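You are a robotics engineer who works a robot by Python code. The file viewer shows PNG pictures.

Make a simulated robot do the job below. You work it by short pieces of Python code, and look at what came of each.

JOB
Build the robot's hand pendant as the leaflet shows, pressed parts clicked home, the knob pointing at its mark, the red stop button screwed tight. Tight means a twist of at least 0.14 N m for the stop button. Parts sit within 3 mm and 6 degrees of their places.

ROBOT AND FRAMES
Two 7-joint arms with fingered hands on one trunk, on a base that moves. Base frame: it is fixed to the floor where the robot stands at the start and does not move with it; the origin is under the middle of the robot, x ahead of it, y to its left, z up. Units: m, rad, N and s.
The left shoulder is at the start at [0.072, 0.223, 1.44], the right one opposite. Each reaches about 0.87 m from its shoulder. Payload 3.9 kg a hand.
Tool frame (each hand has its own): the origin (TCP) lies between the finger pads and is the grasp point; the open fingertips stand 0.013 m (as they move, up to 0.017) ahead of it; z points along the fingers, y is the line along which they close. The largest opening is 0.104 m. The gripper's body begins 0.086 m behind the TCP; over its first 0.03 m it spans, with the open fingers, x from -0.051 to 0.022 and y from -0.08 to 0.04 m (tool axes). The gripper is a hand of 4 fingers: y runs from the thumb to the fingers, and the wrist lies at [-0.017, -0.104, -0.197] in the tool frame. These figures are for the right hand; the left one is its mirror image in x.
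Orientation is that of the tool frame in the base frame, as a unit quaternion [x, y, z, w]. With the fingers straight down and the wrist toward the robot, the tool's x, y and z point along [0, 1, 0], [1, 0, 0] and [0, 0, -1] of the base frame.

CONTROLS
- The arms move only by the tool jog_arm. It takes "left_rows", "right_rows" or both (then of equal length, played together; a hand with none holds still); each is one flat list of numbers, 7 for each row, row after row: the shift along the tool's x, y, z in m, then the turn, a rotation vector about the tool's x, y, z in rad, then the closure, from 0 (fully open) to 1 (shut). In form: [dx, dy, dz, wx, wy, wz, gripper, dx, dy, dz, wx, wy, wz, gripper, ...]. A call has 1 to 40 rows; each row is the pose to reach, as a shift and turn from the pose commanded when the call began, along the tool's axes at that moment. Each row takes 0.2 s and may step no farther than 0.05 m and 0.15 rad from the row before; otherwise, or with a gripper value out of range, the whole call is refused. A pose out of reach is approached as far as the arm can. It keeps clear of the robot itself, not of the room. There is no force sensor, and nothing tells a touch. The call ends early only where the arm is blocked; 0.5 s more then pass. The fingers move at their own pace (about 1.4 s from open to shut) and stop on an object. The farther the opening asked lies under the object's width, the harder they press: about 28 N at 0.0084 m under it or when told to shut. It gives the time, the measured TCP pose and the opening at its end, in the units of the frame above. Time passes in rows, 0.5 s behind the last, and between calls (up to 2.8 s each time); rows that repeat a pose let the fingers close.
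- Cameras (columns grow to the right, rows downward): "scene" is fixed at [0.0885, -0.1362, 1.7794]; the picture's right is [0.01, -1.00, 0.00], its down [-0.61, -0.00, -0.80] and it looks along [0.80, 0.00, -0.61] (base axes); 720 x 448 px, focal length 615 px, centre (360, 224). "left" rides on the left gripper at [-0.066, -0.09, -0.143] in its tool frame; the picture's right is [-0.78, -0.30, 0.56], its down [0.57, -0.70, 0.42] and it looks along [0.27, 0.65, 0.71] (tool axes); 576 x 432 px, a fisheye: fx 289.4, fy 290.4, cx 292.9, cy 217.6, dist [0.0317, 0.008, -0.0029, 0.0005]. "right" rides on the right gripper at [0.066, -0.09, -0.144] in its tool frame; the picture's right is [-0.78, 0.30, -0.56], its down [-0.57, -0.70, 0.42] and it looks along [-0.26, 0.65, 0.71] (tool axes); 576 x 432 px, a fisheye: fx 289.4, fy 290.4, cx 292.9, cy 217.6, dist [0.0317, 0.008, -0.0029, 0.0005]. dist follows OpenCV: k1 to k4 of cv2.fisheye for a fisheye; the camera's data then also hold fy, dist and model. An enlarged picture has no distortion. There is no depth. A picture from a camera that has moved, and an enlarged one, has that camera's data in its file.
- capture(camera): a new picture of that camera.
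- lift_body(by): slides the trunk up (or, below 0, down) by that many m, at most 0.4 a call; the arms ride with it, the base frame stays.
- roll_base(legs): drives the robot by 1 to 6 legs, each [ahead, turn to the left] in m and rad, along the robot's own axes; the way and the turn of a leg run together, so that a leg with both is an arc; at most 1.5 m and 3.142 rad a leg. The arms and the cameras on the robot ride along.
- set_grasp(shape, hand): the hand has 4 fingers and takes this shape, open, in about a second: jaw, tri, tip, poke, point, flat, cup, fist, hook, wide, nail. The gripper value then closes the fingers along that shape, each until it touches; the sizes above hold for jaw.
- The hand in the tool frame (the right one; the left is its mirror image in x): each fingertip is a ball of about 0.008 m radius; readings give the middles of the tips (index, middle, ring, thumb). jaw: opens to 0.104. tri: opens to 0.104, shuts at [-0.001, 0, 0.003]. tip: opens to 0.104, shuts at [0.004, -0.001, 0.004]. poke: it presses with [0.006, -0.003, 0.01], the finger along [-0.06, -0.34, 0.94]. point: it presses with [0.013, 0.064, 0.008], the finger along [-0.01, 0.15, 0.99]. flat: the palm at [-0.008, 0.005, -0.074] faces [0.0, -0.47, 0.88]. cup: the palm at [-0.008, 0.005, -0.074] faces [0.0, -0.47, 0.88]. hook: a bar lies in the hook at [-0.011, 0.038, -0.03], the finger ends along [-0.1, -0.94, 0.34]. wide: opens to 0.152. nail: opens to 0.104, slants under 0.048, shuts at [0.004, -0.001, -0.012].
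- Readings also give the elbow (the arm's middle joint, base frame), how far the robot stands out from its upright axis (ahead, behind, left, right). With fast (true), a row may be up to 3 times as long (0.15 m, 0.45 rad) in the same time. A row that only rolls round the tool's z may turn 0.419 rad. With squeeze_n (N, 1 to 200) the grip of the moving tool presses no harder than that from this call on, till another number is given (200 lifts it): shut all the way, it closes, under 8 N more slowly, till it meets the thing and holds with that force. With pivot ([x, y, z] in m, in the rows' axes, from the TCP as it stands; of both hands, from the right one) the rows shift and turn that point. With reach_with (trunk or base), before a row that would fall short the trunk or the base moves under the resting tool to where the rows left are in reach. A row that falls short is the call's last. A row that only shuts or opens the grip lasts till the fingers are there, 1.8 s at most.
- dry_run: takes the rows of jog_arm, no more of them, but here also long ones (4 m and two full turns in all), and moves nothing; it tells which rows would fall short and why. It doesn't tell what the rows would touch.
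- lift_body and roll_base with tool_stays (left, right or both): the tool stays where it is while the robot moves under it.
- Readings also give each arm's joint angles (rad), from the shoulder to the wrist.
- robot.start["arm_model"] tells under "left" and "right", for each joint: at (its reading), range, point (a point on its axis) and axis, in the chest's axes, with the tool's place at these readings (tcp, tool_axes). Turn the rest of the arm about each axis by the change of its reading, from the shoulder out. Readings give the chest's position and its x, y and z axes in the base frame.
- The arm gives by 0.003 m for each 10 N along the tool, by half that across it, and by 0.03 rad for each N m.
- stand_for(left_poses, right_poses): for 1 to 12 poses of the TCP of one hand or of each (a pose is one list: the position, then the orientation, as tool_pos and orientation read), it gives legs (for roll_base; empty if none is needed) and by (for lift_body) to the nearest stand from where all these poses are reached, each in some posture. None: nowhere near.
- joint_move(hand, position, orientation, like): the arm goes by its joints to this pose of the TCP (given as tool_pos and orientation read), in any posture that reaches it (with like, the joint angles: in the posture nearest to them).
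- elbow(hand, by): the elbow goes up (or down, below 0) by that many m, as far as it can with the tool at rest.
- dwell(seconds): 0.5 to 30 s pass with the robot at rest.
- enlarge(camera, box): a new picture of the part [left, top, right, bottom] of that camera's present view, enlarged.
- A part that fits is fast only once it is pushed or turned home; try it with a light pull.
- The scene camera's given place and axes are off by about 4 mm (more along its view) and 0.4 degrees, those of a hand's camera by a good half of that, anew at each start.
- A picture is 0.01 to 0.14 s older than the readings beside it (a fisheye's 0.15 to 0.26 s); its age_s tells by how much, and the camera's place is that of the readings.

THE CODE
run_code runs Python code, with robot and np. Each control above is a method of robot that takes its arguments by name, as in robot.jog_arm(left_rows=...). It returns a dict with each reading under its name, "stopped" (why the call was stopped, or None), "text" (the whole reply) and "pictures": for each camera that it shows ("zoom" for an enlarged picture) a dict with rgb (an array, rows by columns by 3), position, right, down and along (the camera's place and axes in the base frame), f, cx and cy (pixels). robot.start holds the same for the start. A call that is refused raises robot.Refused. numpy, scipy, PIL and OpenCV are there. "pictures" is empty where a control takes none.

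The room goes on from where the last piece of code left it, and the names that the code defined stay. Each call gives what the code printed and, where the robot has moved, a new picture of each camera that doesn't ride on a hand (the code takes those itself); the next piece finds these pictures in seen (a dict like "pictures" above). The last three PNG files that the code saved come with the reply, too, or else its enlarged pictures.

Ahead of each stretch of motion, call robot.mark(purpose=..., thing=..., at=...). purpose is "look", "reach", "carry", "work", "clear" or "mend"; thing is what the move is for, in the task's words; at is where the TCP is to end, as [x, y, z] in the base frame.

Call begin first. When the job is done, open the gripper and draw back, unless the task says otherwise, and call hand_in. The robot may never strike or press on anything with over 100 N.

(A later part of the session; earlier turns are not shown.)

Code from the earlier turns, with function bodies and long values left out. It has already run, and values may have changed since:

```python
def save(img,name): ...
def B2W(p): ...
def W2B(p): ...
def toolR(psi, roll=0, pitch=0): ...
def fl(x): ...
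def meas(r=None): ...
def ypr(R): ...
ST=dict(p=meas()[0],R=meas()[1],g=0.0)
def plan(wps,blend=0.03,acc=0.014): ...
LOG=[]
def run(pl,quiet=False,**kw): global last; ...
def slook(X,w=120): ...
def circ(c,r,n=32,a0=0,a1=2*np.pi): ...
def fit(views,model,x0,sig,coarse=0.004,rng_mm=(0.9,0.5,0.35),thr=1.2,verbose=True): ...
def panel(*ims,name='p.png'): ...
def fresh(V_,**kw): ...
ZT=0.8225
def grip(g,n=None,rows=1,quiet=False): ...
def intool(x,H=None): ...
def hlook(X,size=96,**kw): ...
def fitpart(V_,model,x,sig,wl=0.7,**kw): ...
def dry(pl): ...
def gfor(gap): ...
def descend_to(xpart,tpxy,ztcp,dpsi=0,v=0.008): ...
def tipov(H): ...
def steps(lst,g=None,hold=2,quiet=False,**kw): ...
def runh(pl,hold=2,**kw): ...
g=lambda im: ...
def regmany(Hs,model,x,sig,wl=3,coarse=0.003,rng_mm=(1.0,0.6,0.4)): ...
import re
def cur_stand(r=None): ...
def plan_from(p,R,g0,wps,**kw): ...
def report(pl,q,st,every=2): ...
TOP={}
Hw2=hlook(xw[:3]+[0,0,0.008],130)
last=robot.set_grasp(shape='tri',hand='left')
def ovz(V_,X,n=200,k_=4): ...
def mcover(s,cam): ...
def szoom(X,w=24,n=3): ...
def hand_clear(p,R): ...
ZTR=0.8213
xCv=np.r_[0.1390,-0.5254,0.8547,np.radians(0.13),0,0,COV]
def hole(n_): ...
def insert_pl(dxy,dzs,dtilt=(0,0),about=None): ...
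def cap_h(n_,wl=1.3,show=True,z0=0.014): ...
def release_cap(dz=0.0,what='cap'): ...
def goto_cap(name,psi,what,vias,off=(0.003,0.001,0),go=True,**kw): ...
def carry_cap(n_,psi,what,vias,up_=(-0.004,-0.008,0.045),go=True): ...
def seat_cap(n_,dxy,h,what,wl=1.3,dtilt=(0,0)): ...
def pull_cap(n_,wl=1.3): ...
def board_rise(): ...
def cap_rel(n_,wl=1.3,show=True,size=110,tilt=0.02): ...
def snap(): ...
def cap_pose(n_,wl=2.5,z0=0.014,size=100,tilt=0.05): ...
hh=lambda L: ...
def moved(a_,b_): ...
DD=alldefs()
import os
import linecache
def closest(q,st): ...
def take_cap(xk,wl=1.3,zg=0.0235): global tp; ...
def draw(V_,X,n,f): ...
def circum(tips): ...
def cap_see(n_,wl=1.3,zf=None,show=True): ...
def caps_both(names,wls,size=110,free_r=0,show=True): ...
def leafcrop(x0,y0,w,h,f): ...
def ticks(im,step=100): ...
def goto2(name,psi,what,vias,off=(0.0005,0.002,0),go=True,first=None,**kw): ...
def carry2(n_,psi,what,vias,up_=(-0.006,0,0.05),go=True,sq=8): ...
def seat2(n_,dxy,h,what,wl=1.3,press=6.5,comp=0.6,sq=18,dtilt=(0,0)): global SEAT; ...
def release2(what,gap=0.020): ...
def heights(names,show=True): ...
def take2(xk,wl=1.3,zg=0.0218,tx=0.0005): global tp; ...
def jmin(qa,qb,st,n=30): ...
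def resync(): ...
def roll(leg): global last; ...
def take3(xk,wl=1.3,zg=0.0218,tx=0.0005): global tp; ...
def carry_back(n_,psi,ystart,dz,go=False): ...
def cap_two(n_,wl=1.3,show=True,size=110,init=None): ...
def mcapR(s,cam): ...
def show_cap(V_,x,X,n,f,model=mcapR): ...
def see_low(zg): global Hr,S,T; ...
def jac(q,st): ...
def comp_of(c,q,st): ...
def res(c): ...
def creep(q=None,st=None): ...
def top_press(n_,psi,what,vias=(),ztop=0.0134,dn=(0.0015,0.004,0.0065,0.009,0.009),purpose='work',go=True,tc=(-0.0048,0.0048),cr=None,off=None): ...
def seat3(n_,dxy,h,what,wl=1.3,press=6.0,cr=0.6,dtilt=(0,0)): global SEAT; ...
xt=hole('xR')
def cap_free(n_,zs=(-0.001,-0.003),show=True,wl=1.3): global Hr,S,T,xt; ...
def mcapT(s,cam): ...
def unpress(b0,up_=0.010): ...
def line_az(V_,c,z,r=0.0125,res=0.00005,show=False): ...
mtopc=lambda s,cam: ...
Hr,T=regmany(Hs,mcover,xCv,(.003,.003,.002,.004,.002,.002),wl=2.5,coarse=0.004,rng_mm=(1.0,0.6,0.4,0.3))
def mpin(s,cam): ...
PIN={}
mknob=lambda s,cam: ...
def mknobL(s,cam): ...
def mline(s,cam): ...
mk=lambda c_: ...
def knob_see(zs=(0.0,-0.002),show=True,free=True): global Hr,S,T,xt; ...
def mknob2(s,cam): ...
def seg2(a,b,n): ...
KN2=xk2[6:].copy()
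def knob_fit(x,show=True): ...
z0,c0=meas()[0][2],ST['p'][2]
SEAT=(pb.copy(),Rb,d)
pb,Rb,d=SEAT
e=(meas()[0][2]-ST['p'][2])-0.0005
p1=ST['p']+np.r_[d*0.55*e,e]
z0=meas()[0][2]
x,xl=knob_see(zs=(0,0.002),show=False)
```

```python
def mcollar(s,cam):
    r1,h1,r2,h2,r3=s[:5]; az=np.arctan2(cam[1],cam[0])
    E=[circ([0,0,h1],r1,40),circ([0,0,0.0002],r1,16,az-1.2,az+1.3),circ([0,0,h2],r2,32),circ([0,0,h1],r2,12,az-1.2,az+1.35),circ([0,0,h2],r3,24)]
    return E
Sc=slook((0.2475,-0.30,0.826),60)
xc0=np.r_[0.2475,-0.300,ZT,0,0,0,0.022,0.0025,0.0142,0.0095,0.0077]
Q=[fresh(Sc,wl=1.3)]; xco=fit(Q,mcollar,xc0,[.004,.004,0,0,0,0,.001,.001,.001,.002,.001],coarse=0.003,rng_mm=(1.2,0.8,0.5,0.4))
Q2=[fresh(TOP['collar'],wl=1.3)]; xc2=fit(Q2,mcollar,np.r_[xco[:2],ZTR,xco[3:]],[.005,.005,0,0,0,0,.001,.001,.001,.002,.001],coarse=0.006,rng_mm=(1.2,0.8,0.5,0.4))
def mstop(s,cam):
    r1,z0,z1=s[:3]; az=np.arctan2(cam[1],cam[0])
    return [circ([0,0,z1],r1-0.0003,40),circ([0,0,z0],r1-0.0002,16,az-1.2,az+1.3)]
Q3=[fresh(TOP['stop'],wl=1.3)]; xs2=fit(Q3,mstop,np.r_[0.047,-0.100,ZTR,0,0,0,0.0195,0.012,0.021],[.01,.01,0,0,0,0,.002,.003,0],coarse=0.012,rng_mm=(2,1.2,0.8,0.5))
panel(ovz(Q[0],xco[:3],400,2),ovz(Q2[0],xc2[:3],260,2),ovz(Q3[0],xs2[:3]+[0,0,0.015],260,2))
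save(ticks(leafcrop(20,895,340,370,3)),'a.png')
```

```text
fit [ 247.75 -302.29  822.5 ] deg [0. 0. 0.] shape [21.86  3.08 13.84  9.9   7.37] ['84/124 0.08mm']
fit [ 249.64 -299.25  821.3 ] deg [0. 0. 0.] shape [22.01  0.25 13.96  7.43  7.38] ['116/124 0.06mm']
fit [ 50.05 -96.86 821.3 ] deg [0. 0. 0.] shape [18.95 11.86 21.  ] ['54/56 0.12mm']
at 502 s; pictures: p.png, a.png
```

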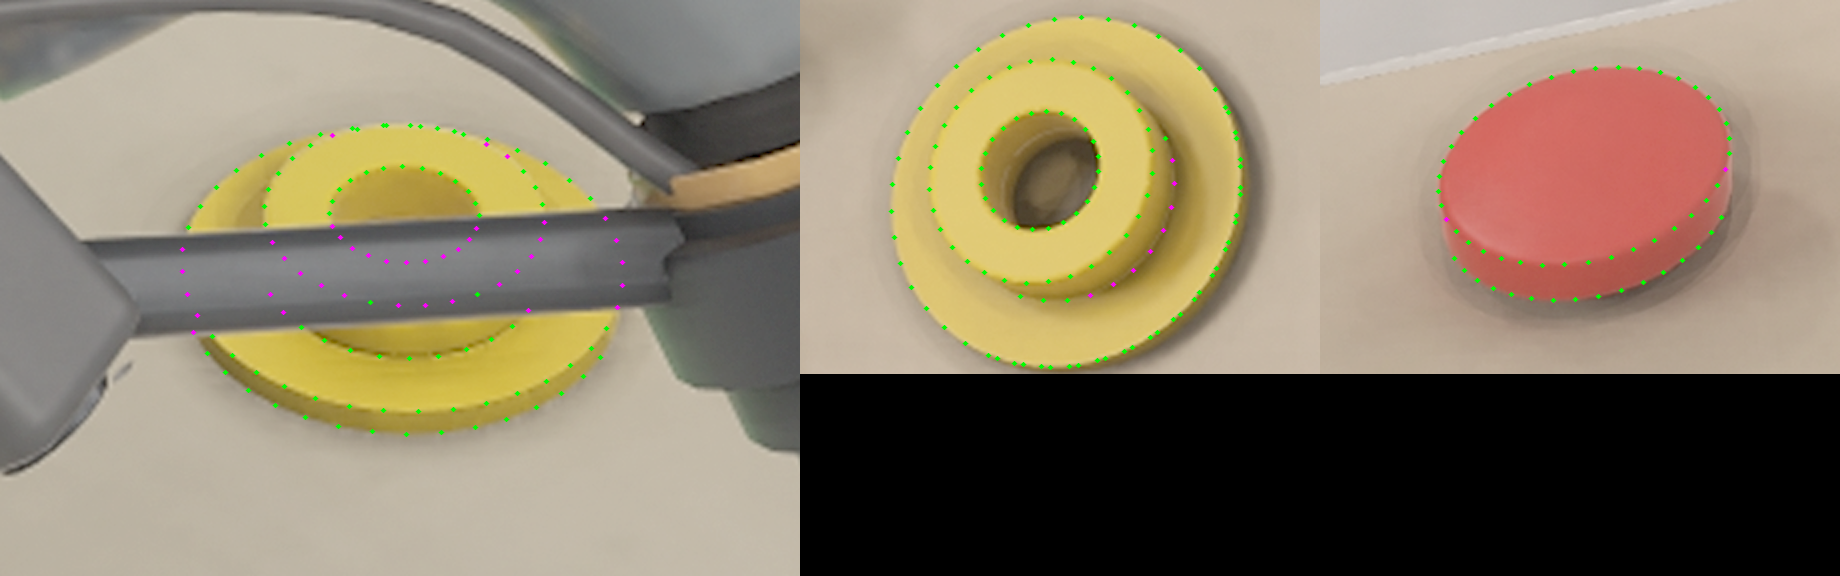

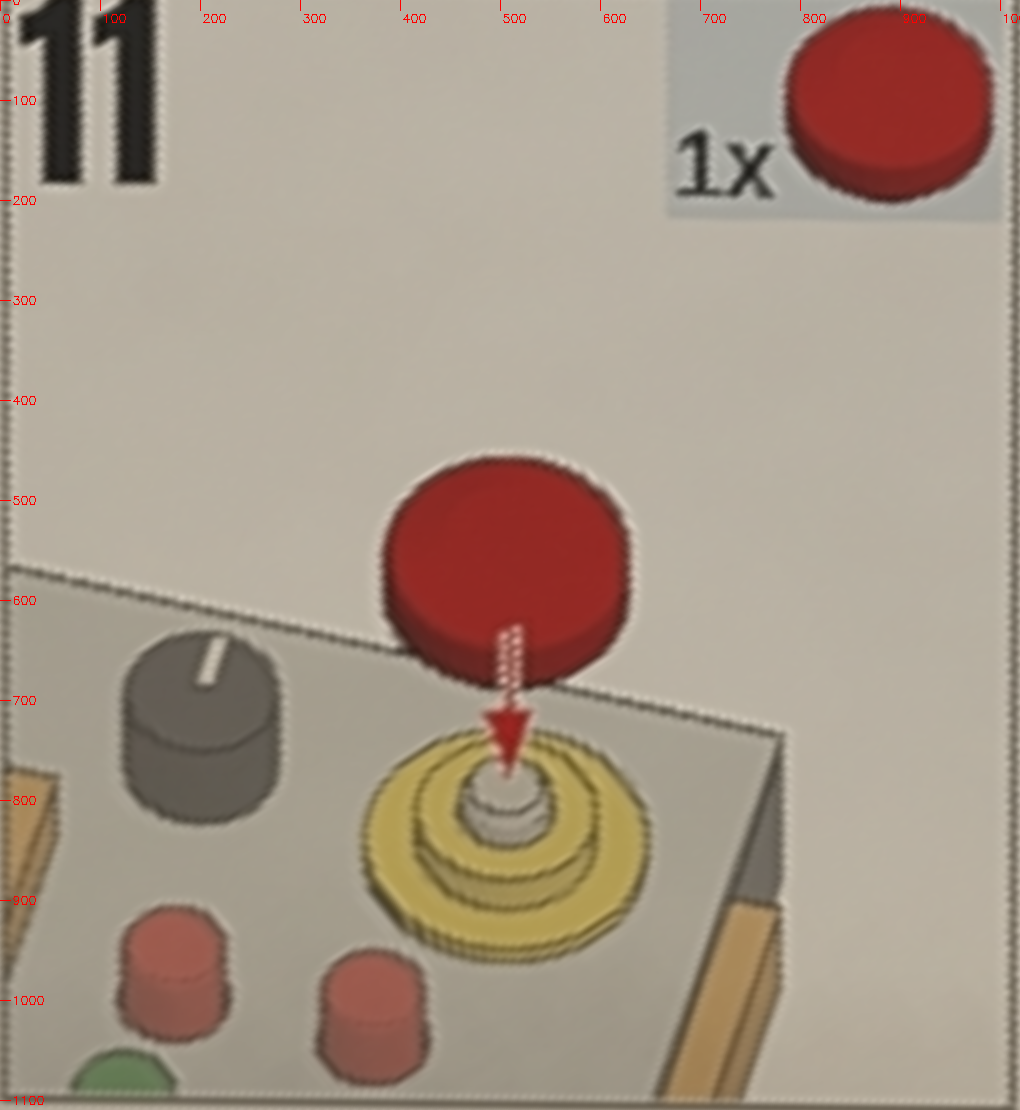

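```python
for st_,r_ in LOG:
    if 15<r_['time_s']<72:
        p,R=meas(r_); print(r_['time_s'],(p*1000).round(1),ypr(R)[0].round(0),'g %.2f'%st_['g'],r_['left_finger_gap'],(np.array(r_['left_fingertips'])[[0,1,3]]*1000).round(0).tolist())
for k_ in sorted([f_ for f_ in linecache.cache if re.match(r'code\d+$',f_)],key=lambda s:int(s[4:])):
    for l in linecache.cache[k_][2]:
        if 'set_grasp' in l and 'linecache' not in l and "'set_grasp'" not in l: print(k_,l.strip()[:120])
```

```text
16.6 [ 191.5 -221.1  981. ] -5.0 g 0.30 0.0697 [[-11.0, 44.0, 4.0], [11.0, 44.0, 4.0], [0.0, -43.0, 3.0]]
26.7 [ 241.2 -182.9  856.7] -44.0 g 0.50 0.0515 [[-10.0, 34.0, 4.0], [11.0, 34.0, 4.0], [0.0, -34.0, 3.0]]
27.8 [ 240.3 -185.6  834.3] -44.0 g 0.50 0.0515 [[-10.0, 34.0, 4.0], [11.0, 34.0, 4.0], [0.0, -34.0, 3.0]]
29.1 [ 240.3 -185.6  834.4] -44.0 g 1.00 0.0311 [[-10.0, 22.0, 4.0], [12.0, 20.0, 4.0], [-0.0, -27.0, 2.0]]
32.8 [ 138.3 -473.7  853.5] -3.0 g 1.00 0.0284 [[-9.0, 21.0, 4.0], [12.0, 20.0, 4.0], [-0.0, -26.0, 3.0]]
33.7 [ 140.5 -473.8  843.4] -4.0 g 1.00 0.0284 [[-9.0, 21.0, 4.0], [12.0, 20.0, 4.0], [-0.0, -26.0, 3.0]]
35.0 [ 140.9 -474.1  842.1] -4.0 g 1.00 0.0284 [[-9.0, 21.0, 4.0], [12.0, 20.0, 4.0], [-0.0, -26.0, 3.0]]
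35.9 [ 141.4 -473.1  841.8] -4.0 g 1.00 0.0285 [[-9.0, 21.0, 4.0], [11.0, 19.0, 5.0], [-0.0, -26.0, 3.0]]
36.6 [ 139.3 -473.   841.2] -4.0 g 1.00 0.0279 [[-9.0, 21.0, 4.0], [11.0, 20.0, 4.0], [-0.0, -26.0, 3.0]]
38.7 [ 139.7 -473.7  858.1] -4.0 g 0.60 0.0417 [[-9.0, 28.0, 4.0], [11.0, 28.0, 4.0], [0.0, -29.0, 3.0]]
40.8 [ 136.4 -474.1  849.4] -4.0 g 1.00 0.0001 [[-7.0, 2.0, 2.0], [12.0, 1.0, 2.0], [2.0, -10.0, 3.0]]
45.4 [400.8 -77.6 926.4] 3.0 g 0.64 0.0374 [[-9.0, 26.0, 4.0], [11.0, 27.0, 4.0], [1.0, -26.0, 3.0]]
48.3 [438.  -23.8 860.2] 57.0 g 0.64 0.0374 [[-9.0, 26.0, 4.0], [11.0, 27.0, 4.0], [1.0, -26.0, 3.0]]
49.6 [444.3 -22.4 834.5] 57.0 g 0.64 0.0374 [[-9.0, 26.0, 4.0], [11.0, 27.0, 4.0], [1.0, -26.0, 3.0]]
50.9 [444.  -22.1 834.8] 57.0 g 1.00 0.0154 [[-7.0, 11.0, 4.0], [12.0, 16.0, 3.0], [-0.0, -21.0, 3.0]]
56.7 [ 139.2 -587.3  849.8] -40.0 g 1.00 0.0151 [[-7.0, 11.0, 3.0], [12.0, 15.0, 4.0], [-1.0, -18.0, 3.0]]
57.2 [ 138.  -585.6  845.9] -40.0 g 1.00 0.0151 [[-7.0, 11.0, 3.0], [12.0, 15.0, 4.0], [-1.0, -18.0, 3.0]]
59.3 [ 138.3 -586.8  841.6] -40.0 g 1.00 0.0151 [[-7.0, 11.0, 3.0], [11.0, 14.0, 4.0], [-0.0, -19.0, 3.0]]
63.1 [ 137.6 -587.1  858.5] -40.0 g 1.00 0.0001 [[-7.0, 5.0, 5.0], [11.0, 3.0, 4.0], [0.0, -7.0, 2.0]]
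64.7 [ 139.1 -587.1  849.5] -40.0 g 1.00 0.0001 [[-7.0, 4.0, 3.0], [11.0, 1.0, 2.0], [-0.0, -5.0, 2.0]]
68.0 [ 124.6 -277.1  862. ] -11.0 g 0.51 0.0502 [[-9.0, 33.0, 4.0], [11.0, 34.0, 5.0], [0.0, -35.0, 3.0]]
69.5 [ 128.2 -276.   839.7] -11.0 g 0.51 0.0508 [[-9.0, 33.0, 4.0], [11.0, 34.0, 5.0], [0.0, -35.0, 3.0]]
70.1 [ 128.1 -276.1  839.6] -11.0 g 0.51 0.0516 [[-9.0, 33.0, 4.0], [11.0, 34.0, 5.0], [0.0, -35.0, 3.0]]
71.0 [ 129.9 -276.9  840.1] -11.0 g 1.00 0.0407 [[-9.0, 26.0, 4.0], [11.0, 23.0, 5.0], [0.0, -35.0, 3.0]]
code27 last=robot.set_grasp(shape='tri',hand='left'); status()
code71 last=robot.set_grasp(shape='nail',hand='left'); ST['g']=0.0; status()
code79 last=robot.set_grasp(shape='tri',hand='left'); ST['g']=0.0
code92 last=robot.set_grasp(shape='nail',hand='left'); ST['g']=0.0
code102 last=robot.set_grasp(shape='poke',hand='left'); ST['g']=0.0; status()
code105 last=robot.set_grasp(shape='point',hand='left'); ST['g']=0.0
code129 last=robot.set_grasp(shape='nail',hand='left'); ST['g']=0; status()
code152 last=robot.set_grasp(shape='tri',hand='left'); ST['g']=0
at 502 s; pictures: none, as the robot has not moved
```

```python
for st_,r_ in LOG:
    if 72<r_['time_s']<100 or 120<r_['time_s']<136 or 170<r_['time_s']<181 or 192<r_['time_s']<200:
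        p,R=meas(r_); print(r_['time_s'],'z %.1f cmd %.1f'%(p[2]*1000,st_['p'][2]*1000),'g %.2f'%st_['g'],r_['left_finger_gap'],(np.array(r_['left_fingertips'])[[0,1,3]]*1000).round(1).tolist())
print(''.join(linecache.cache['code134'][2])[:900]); print(DD['tipov'][1])
panel(Hw2)
```

```text
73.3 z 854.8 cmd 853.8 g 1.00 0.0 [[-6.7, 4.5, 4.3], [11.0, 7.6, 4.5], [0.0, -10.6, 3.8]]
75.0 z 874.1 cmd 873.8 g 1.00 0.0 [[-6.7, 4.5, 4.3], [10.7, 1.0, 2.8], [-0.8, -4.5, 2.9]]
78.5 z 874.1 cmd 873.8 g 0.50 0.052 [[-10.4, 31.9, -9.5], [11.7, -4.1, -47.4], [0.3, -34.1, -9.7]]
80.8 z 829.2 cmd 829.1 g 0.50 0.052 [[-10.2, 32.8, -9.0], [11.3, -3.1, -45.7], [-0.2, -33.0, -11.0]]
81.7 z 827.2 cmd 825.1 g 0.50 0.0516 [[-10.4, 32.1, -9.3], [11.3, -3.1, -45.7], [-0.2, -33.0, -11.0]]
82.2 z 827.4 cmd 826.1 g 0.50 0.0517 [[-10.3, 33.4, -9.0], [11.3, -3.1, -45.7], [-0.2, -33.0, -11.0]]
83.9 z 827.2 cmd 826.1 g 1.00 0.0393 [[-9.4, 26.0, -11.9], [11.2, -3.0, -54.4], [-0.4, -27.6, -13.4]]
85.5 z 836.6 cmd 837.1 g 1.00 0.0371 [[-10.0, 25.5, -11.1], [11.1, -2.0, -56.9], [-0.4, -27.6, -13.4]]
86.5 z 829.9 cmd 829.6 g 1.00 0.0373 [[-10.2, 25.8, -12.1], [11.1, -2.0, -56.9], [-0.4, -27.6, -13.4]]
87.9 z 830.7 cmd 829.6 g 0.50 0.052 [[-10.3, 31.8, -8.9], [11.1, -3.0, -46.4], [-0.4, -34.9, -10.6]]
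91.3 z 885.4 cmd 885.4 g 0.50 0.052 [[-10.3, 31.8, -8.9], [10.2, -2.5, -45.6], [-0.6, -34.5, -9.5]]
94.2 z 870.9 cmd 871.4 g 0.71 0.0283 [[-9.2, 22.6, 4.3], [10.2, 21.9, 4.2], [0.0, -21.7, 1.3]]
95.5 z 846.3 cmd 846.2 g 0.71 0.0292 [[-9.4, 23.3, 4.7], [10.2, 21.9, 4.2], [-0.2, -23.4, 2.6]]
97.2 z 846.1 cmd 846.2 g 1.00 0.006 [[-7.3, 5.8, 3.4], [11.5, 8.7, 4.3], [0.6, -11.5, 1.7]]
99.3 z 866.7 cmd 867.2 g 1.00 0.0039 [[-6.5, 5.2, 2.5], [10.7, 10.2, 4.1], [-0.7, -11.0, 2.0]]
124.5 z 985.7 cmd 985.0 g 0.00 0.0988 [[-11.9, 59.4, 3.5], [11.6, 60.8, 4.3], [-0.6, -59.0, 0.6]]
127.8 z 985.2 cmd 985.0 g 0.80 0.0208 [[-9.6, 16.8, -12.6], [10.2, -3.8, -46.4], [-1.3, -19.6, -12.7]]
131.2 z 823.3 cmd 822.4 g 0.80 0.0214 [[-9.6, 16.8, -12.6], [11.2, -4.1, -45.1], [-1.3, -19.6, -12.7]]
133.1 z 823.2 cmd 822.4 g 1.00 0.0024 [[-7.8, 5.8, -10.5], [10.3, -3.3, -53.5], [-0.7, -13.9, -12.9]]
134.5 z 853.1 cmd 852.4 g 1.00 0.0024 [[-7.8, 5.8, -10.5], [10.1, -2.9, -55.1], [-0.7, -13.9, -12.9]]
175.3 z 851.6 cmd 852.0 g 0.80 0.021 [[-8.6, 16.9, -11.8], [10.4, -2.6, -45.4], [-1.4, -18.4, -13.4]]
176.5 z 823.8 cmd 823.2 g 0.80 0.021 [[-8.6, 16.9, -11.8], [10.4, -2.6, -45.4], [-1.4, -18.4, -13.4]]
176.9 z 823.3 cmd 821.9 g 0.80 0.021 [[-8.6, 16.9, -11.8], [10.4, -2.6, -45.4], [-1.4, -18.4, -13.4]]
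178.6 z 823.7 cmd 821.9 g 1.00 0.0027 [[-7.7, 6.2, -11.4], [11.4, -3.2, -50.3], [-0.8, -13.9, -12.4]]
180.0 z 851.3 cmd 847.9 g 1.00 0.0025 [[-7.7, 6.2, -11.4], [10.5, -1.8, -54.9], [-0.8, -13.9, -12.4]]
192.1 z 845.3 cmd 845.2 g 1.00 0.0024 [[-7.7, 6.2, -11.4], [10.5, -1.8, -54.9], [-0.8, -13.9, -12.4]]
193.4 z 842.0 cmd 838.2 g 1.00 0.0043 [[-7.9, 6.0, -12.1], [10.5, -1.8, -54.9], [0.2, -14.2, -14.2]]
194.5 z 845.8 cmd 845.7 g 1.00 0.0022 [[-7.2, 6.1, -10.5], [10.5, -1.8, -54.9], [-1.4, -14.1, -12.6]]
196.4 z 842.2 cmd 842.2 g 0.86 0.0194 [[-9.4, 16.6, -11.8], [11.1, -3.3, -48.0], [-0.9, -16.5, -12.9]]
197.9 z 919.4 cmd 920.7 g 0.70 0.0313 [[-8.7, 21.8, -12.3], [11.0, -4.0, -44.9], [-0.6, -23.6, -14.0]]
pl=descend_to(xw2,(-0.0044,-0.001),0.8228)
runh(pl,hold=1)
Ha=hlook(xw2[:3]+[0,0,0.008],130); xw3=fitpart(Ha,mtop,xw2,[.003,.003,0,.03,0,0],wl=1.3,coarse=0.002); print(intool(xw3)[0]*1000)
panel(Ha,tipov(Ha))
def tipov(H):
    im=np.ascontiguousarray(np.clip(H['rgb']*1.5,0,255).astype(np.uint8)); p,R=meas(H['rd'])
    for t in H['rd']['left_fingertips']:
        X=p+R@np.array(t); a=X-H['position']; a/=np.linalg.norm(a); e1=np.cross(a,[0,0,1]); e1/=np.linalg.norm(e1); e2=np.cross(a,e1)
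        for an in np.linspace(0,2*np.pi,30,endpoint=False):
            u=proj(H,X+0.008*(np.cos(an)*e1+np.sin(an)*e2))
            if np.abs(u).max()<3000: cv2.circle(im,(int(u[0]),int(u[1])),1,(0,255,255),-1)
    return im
at 502 s; pictures: p.png
```

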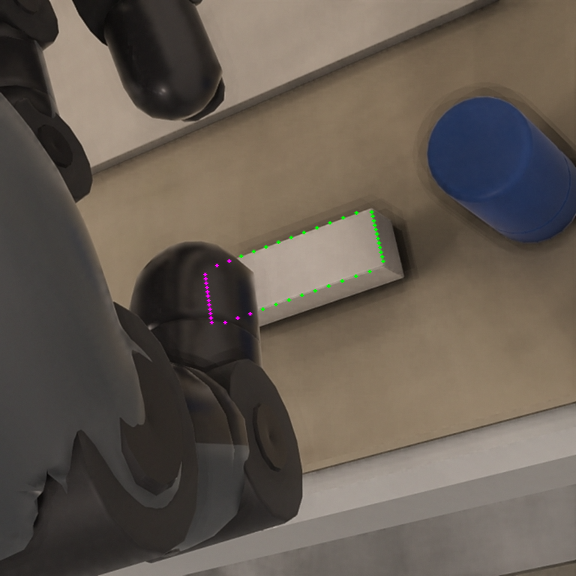

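```python
c_=[(k_,v['rd']['time_s']) for k_,v in globals().items() if isinstance(v,dict) and 'rgb' in v and isinstance(v.get('rd'),dict) and (78<v['rd']['time_s']<92 or 125<v['rd']['time_s']<200)]
print(c_)
ims=[tipov(globals()[k_]) for k_,t in c_ if k_ in('Ha','Hh','Hw3','Hc')][:3]
if ims: panel(*ims)
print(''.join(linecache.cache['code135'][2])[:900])
print(sorted([f for f in os.listdir('.') if f.endswith('png')])[:12], len(os.listdir('.')))
```

```text
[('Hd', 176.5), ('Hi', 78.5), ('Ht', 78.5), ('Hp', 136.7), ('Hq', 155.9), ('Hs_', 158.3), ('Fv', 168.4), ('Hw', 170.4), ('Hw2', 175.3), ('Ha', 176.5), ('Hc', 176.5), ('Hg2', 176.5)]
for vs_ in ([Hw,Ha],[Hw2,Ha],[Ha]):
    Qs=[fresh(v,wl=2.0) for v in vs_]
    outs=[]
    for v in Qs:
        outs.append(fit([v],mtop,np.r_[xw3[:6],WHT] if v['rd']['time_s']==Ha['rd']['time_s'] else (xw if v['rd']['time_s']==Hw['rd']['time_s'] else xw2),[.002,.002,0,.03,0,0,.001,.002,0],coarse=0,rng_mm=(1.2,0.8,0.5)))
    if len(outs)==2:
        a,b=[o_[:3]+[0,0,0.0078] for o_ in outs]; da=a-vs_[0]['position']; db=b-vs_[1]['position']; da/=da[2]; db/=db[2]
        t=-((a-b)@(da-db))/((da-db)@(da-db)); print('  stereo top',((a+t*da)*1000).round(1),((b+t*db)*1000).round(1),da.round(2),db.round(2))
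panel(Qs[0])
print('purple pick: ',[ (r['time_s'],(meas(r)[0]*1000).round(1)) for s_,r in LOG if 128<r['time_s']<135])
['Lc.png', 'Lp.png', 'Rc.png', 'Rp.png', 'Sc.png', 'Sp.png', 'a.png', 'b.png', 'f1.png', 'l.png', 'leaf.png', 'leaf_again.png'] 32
at 502 s; pictures: p.png
```

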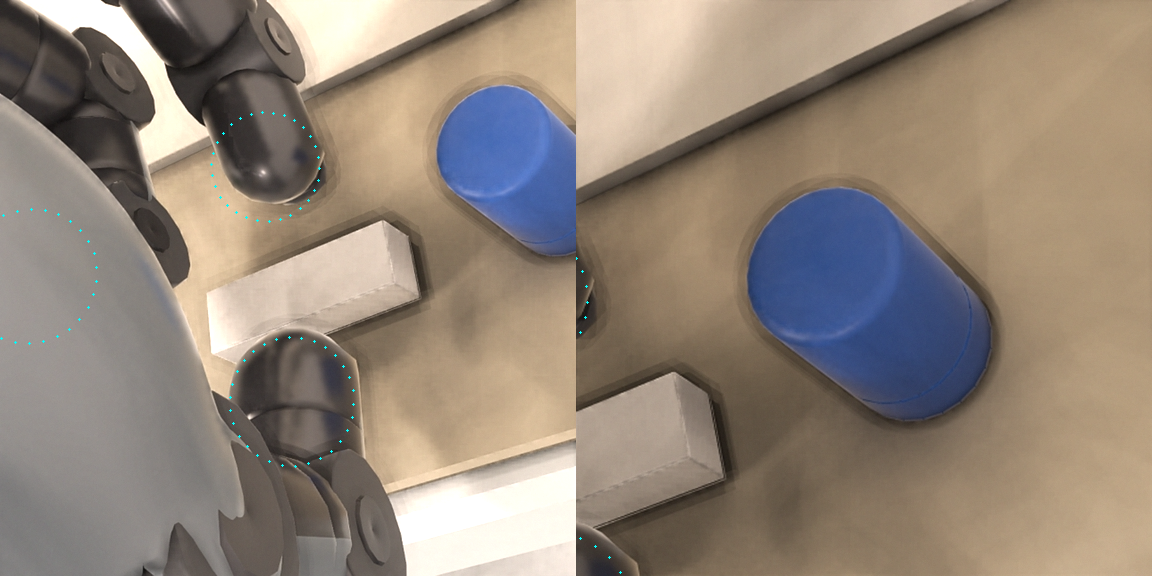

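```python
Rb=ST['R']; p1=ST['p'].copy()
robot.mark(purpose='clear',thing='knob',at=fl(B2W(p1+[0,0,0.03])))
run([(p1,Rb,gfor(0.029))],quiet=True,squeeze_n=12)
GCo=gfor(0.039); R=toolR(-78); pk=np.array([0.2485,-0.3005,ZTR+0.0147])-R@np.array([0.0007,0,0]); ph=pk+[0,0,0.022]
pl=plan([(p1+[0,0.001,0.026],Rb,gfor(0.031),0.025),((0.215,-0.42,0.905),toolR(-75),GCo,0.045),(ph+[-0.004,-0.008,0.014],R,GCo,0.04),(ph,R,GCo,0.02)])
Q=report(pl,np.array(last['left_joint angles']),cur_stand(),0); print(dry(pl),np.round(hand_clear(pk,R),3))
robot.mark(purpose='reach',thing='yellow collar',at=fl(B2W(pk))); runh(pl)
COL=[0.022,0.003,0.014,0.010,0.0074]
Hk=hlook(pk-[0,0,0.010],140)
xk=fitpart(Hk,mcollar,np.r_[0.2485,-0.3005,ZTR,0,0,0,COL],[.005,.005,0.003,0,0,0],wl=1.3,coarse=0.005,rng_mm=(1.5,0.8,0.4)); print((intool(xk)[0]*1000).round(1))
S=regmany([slook(PIN['shaft'][:3]+[-0.02,-0.01,0])],mcover,xCv,(.001,.001,0,.002,0,0),wl=2.5,coarse=0.001)[0][0]
Qs=[fresh(S,wl=2.5)]; xn=fit(Qs,mknob2,np.r_[PIN['shaft'][:3]+[0,0,0.0003],0,0,0,KN2],[.0005,.0005,.001,.05,0,0,0,0,0,0],coarse=0,rng_mm=(0.8,0.5,0.3)); print(((xn[:3]-PIN['shaft'][:3])*1000).round(2))
panel(ovz(Hk,xk[:3]+[0,0,0.004],440,2),ovz(Qs[0],xn[:3]+[0,0,0.008],180,5))
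```

```text
rows 10 min leaf 0.033 wall 0.079 margin 0.53 maxerr 0.0000 maxdq 0.12 end [ 0.57  1.31 -1.79  1.6   0.25  0.3   0.44]
every row is in reach [0.023 0.236]
t 505.9 stop None | meas [ 248.  -303.2  858.1] [-77.8  -0.   -0.3] | cmd [ 247.8 -300.6  858. ] [-78.   0.   0.] | gap 0.0385 | elbow [ 0.103 -0.103  1.362] chest z 1.4373 
  q [0.565, 1.307, -1.789, 1.606, 0.26, 0.302, 0.431] tips [[-9.0, 26.5, 3.7], [11.2, 27.2, 3.8], [30.6, -7.6, -54.6], [-0.6, -27.8, 2.9]]
fit [ 248.85 -300.94  818.67] deg [0. 0. 0.] shape [22.   3.  14.  10.   7.4] ['95/124 0.08mm']
[ 1.3 -2.2 39.4]
fit [ 138.17 -524.64  854.7 ] deg [0.09 0.   0.  ] shape [159.8  249.7   23.9   54.8   60.11 112.15   8.55   8.     3.99] ['175/340 0.16mm']
fit [ 186.92 -564.64  854.96] deg [3.52 0.   0.  ] shape [11.91 16.9  11.71 10.57] ['87/103 0.16mm']
[-0.1  -0.21  0.26]
at 506 s; pictures: scene, p.png
```

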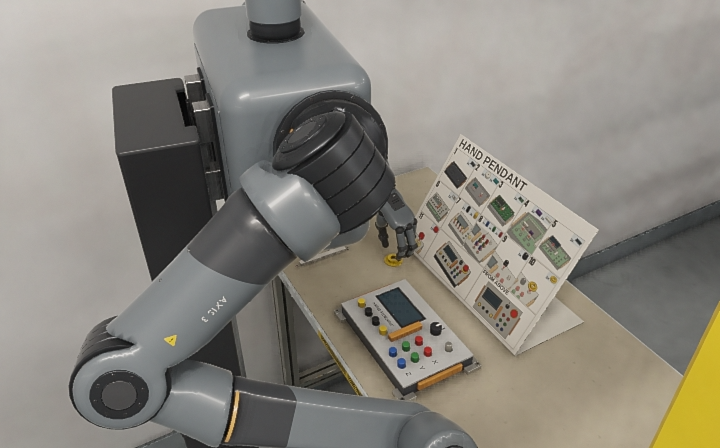

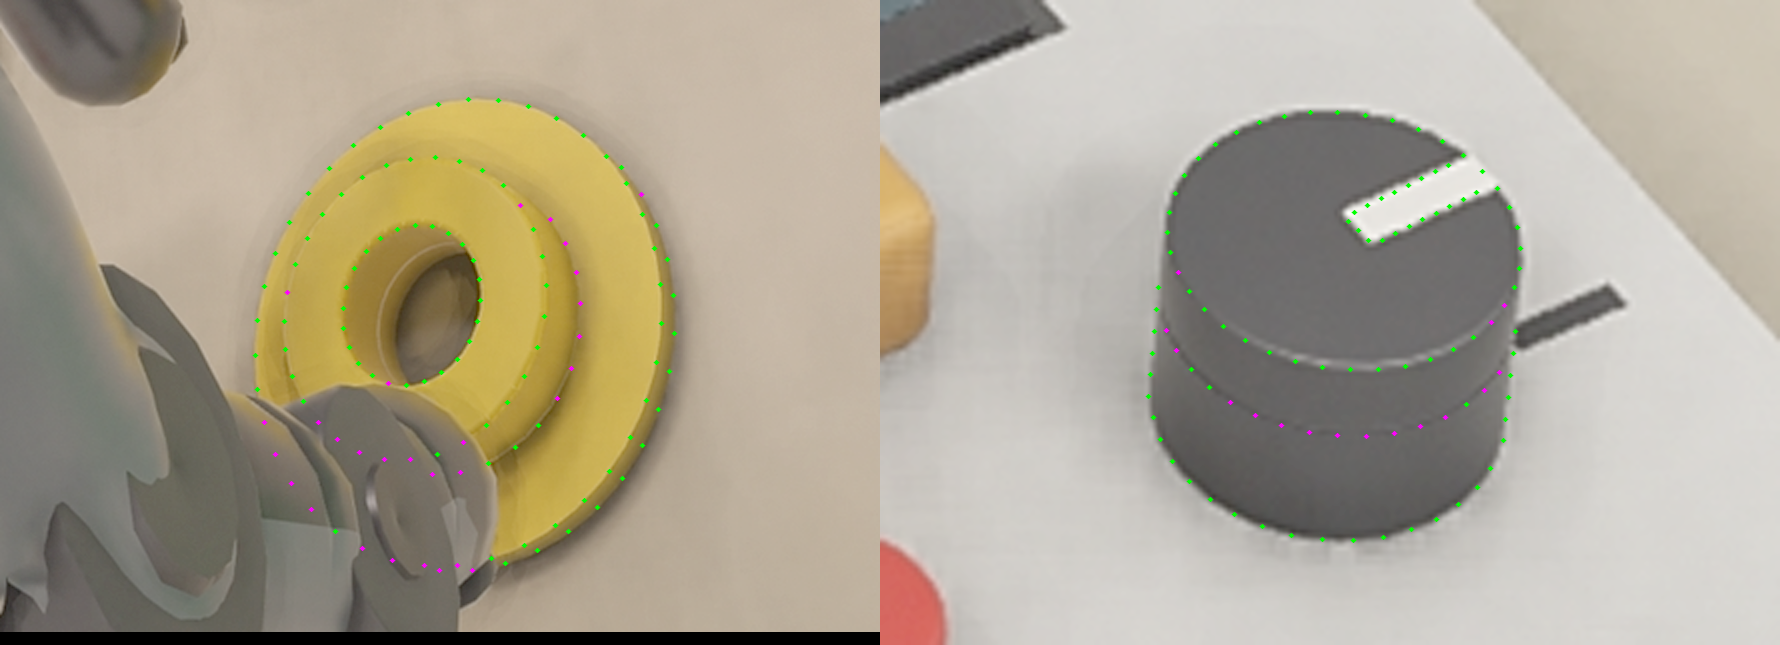

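```python
COL=[0.0219,0.003,0.0139,0.010,0.0074]
xk=fitpart(fresh(Hk),mcollar,np.r_[xk[:2],0.8202,0,0,0,COL],[.005,.005,0],wl=1.3,coarse=0.002,rng_mm=(1.2,0.8,0.4))
runh(descend_to(xk,(0.0008,-0.0005),0.8202+0.0140,v=0.007),hold=1)
grip(1.0,6)
c,r_=circum(np.array(last['left_fingertips'])); print('circum',(c*1000).round(1),'r %.1f'%(r_*1000),'defl %.1f'%((meas()[0][2]-ST['p'][2])*1000))
H2=hlook(xk[:3]+[0,0,0.005],140); x2=fitpart(H2,mcollar,xk,[.003,.003,0.002,0,.03,.03],wl=1.3,coarse=0.003,rng_mm=(1.2,0.8,0.4)); t_=intool(x2)[0]; print('foot in tool',(t_*1000).round(1))
panel(ovz(H2,xk[:3]+[0,0,0.005],480,2),g(szoom(xk[:3]+[0,0,0.01],60,2)))
```

```text
fit [ 248.14 -300.32  820.2 ] deg [0. 0. 0.] shape [21.9  3.  13.9 10.   7.4] ['93/124 0.10mm']
t 507.0 stop None | meas [ 248.1 -301.1  833.4] [-77.8  -0.1  -0.3] | cmd [ 247.3 -298.4  834.1] [-78.   0.   0.] | gap 0.0385 | elbow [ 0.101 -0.112  1.34 ] chest z 1.4373 
  q [0.527, 1.234, -1.772, 1.508, 0.279, 0.328, 0.403] tips [[-9.0, 26.5, 3.7], [11.2, 27.2, 3.8], [30.6, -7.6, -54.6], [-0.6, -27.8, 2.9]]
t 508.1 stop None | meas [ 247.1 -300.1  833.1] [-77.8  -0.   -0.3] | cmd [ 247.3 -298.4  834.1] [-78.   0.   0.] | gap 0.0256 | elbow [ 0.103 -0.109  1.337] chest z 1.4373 
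  q [0.527, 1.236, -1.772, 1.511, 0.279, 0.326, 0.403] tips [[-7.9, 14.5, 4.6], [10.9, 21.2, 2.7], [30.6, -7.6, -54.6], [0.2, -25.2, 3.1]]
circum [ 8.8 -2.8] r 24.0 defl -1.0
fit [ 247.8  -297.49  819.09] deg [ 0.   -0.07 -0.29] shape [21.9  3.  13.9 10.   7.4] ['71/124 0.09mm']
foot in tool [ 1.2 -2.5 14. ]
at 508 s; pictures: scene, p.png
```

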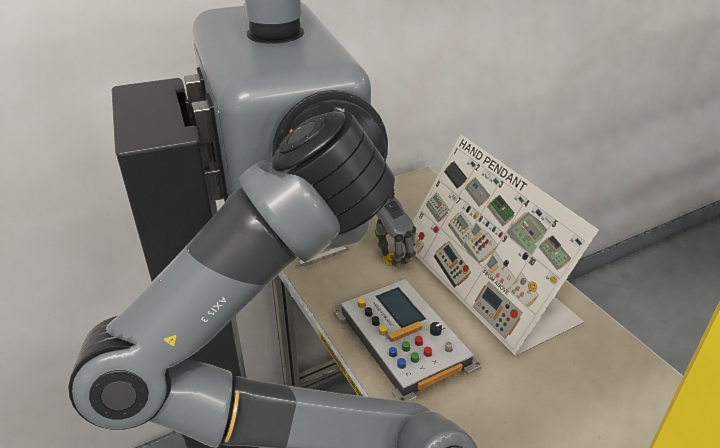

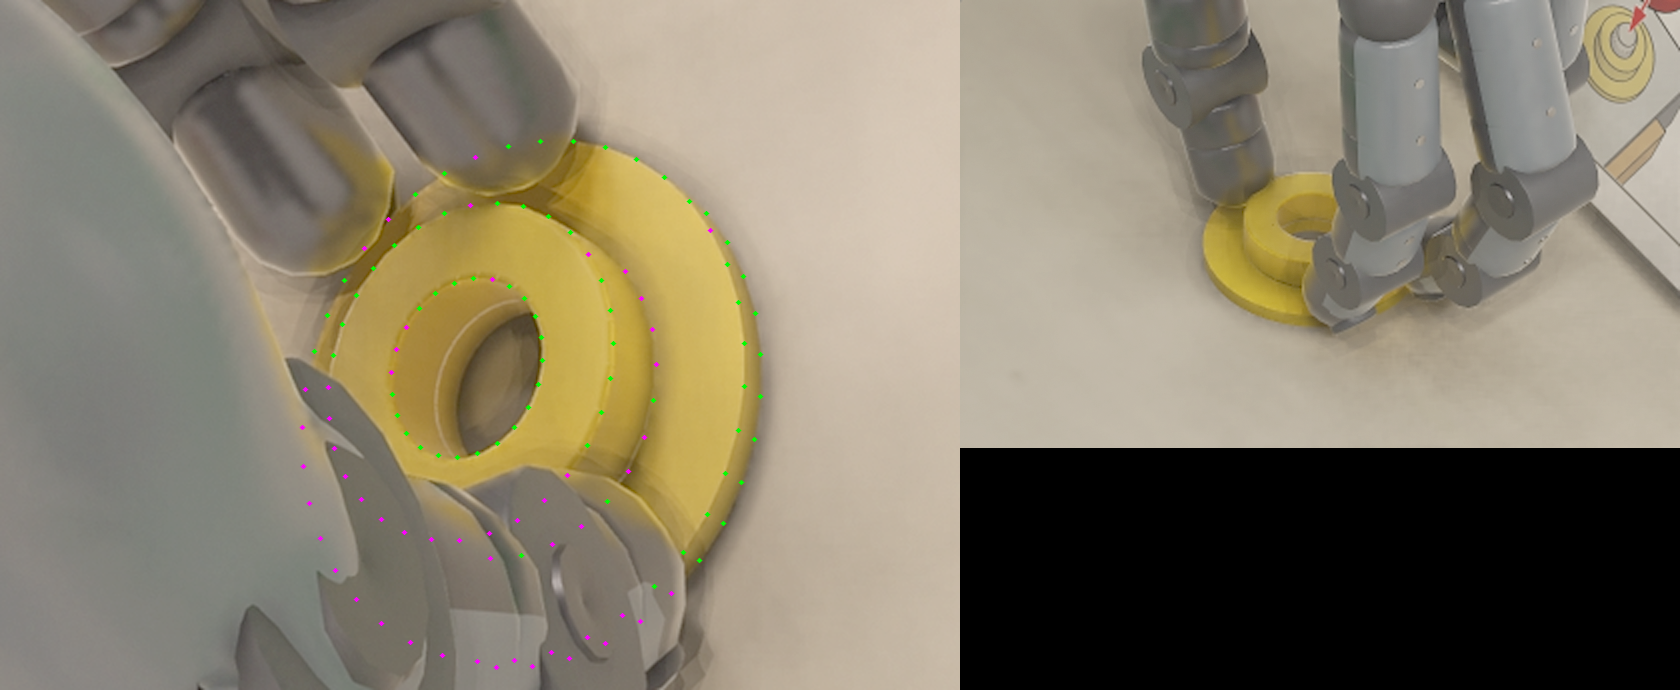

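```python
steps([[0,0,1.0]],hold=2,squeeze_n=10)
tips=np.array(last['left_fingertips'])
H2=hlook(xk[:3]+[0,0,0.005],140); x2=fitpart(H2,mcollar,x2,[.003,.003,0.002,0,.03,.03],wl=1.3,coarse=0.003,rng_mm=(1.2,0.8,0.4)); t_=intool(x2)[0]; print('foot in tool',(t_*1000).round(1),'radii',(np.linalg.norm(tips[[0,1,3],:2]-t_[:2],axis=1)*1000).round(1))
panel(ovz(H2,xk[:3]+[0,0,0.005],480,2),g(szoom(xk[:3]+[0,0,0.01],45,2)))
```

```text
t 509.1 stop None | meas [ 247.  -299.5  834.6] [-77.8  -0.   -0.3] | cmd [ 247.3 -298.4  835.1] [-78.   0.   0.] | gap 0.0243 | elbow [ 0.104 -0.108  1.34 ] chest z 1.4373 
  q [0.525, 1.239, -1.772, 1.513, 0.279, 0.326, 0.401] tips [[-7.5, 16.6, 3.5], [10.8, 21.2, 4.0], [29.7, -6.5, -62.2], [1.5, -23.0, 3.0]]
fit [ 247.63 -296.29  820.33] deg [ 0.   0.8 -0.2] shape [21.9  3.  13.9 10.   7.4] ['72/124 0.10mm']
foot in tool [ 1.3 -3.  14.3] radii [21.5 26.  20. ]
at 509 s; pictures: scene, p.png
```

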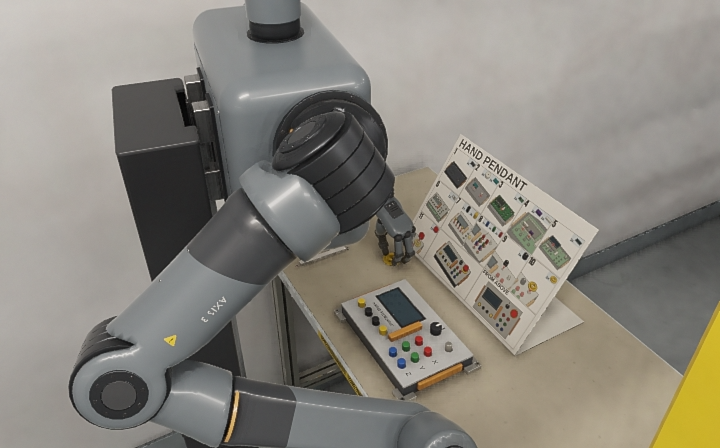

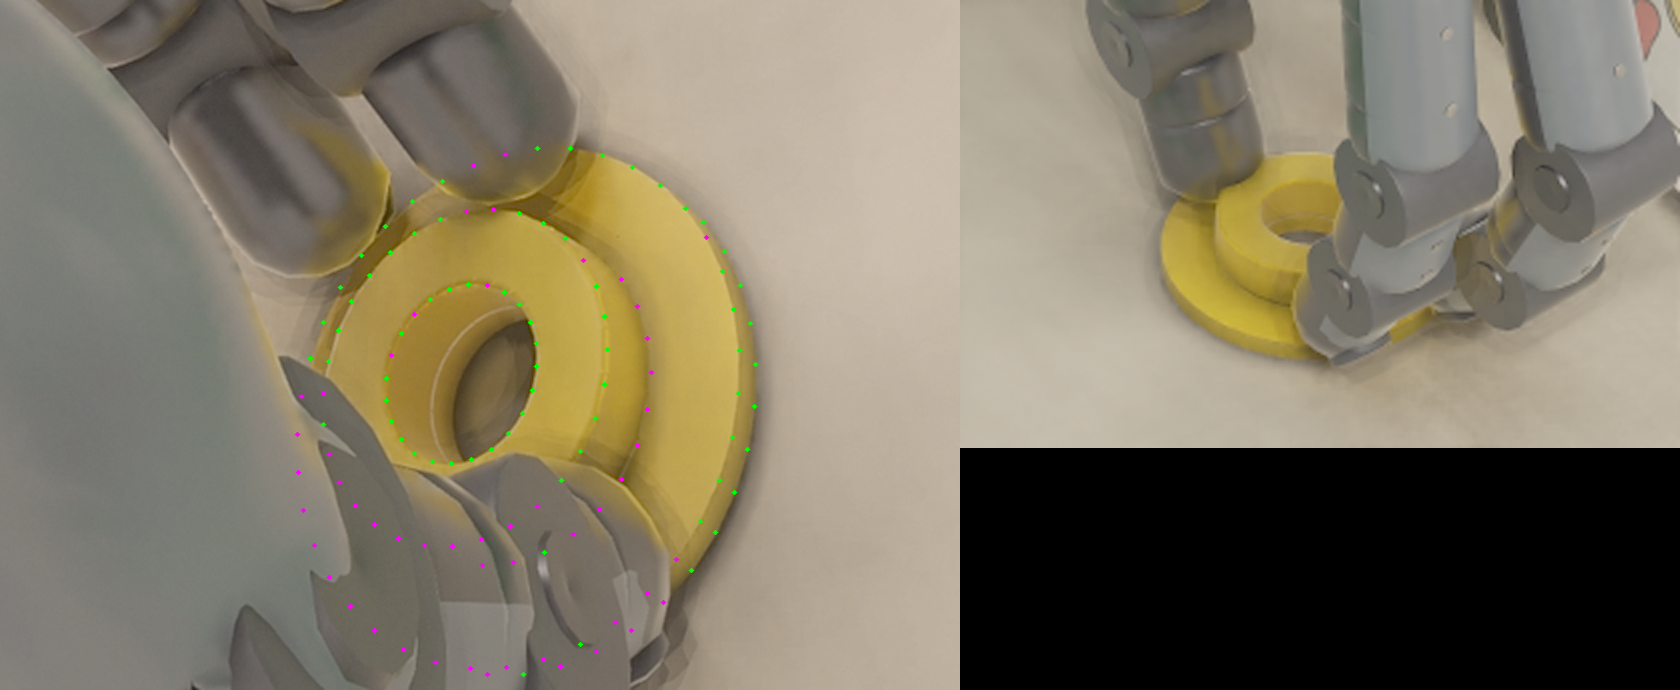

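```python
tp=np.array([0.0013,-0.003,0.0146]); OFFK=np.array([-0.0005,-0.0012,-0.001])
xCv[0]=0.13817; xCv[1]=-0.52464; xCv[3]=np.radians(0.08)
for n_,o_ in(('shaft',(-0.00074,0.00044)),('stud',(-0.00057,0.00065))): PIN[n_][:3]=hole(n_)+np.r_[o_,0]
Rt=toolR(-55); pt=PIN['stud'][:3]+OFFK+[0,0,0.0205]-Rt@tp
robot.mark(purpose='carry',thing='yellow collar',at=fl(B2W(pt-[0,0,0.020])))
p0=ST['p']; pl=[(p0+[0,0,0.004],ST['R'],1),(p0+[0,0,0.012],ST['R'],1)]
pl+=plan_from(p0+[0,0,0.012],ST['R'],1,[(p0+[-0.006,-0.004,0.06],ST['R'],1,0.02),((0.215,-0.43,0.905),toolR(-68),1,0.04),(pt+[0.0,0.008,0.014],Rt,1,0.035),(pt,Rt,1,0.01)])
report(pl,np.array(last['left_joint angles']),cur_stand(),0)
runh(pl)
def part_see(pin,model,shape,wl,zs=(0.0,-0.002,0.002),tilts=((0,0),),show=True,size=150,n1=520,n2=230):
    global Hr,S,T,xt
    xt=PIN[pin][:3].copy(); p,R=meas(); xc=p+R@tp
    Hs=[hlook(xc+[0,0.0,0.004],size),hlook(hole('yR')+[0.0,0.0,0],130),hlook(hole('s4')+[0.01,-0.02,0],150)]
    Hr,T=regmany(Hs,mcover,xCv,(.003,.003,.001,.004,.002,.002),wl=2.5,coarse=0.004,rng_mm=(1.0,0.6,0.4,0.3))
    S=regmany([slook(xt+[-0.02,0.0,0])],mcover,xCv,(.001,.001,0,.002,0,0),wl=2.5,coarse=0.001)[0][0]
    x0=T(np.r_[xc,0,0,0,shape]); x0[3:6]=0; out=[]; print('prior',((x0[:3]-xt)*1000).round(2))
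    for dz in zs:
      for tl_ in tilts:
        Q=[fresh(Hr[0],wl=wl),fresh(S,wl=wl)]; x=fit(Q,model,x0+np.r_[0,0,dz,0,np.radians(tl_),np.zeros(len(shape))],[.003,.003,.003,0,.08,.08]+[0]*len(shape),coarse=0.002,rng_mm=(1.5,1.0,0.6,0.4),verbose=False); n=[int(q['ov'][-1][1].sum()) for q in Q]
        out.append((sum(n),x,Q,n))
    out.sort(key=lambda t:-t[0])
    for _,x,Q,n in out[:3]: print('  foot',((x[:3]-xt)*1000).round(2),'tilt',np.degrees(x[4:6]).round(1),n)
    _,x,Q,n=out[0]
    if show: panel(ovz(Q[0],x[:3]+[0,0,0.004],n1,2),ovz(Q[1],x[:3]+[0,0,0.004],n2,4))
    return x
x=part_see('stud',mcollar,COL,1.3,tilts=((0,0),(4,0),(-4,0),(0,4),(0,-4)))
```

```text
rows 17 min leaf 0.025 wall 0.071 margin 0.50 maxerr 0.0000 maxdq 0.15 end [ 0.11  0.61 -1.26  1.83 -0.12 -0.73  0.69]
t 513.4 stop None | meas [ 183.9 -619.5  889.6] [-54.9  -0.    0.1] | cmd [ 183.6 -618.3  888.8] [-55.   0.   0.] | gap 0.0002 | elbow [ 0.033 -0.211  1.187] chest z 1.4361 
  q [0.141, 0.627, -1.29, 1.834, -0.127, -0.733, 0.737] tips [[-7.3, 4.2, 4.1], [11.5, 3.2, 1.5], [30.4, -5.5, -63.4], [0.5, -4.9, 2.0]]
fit [ 137.62 -527.49  854.8 ] deg [0.08 0.16 0.15] shape [159.8  249.7   23.9   54.8   60.11 112.15   8.55   8.     3.99] ['34/340 0.08mm', '52/340 0.13mm', '64/340 0.12mm']
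fit [ 138.22 -524.64  854.7 ] deg [0.07 0.   0.  ] shape [159.8  249.7   23.9   54.8   60.11 112.15   8.55   8.     3.99] ['144/340 0.15mm']
prior [ 0.25  0.59 20.58]
  foot [ 2.82 -1.45 17.53] tilt [2.7 0.4] [27, 30]
  foot [ 1.2  -0.89 19.63] tilt [0.2 0.9] [24, 29]
  foot [ 0.94 -0.17 20.61] tilt [ 6.1 -0.4] [25, 26]
at 513 s; pictures: scene, p.png
```

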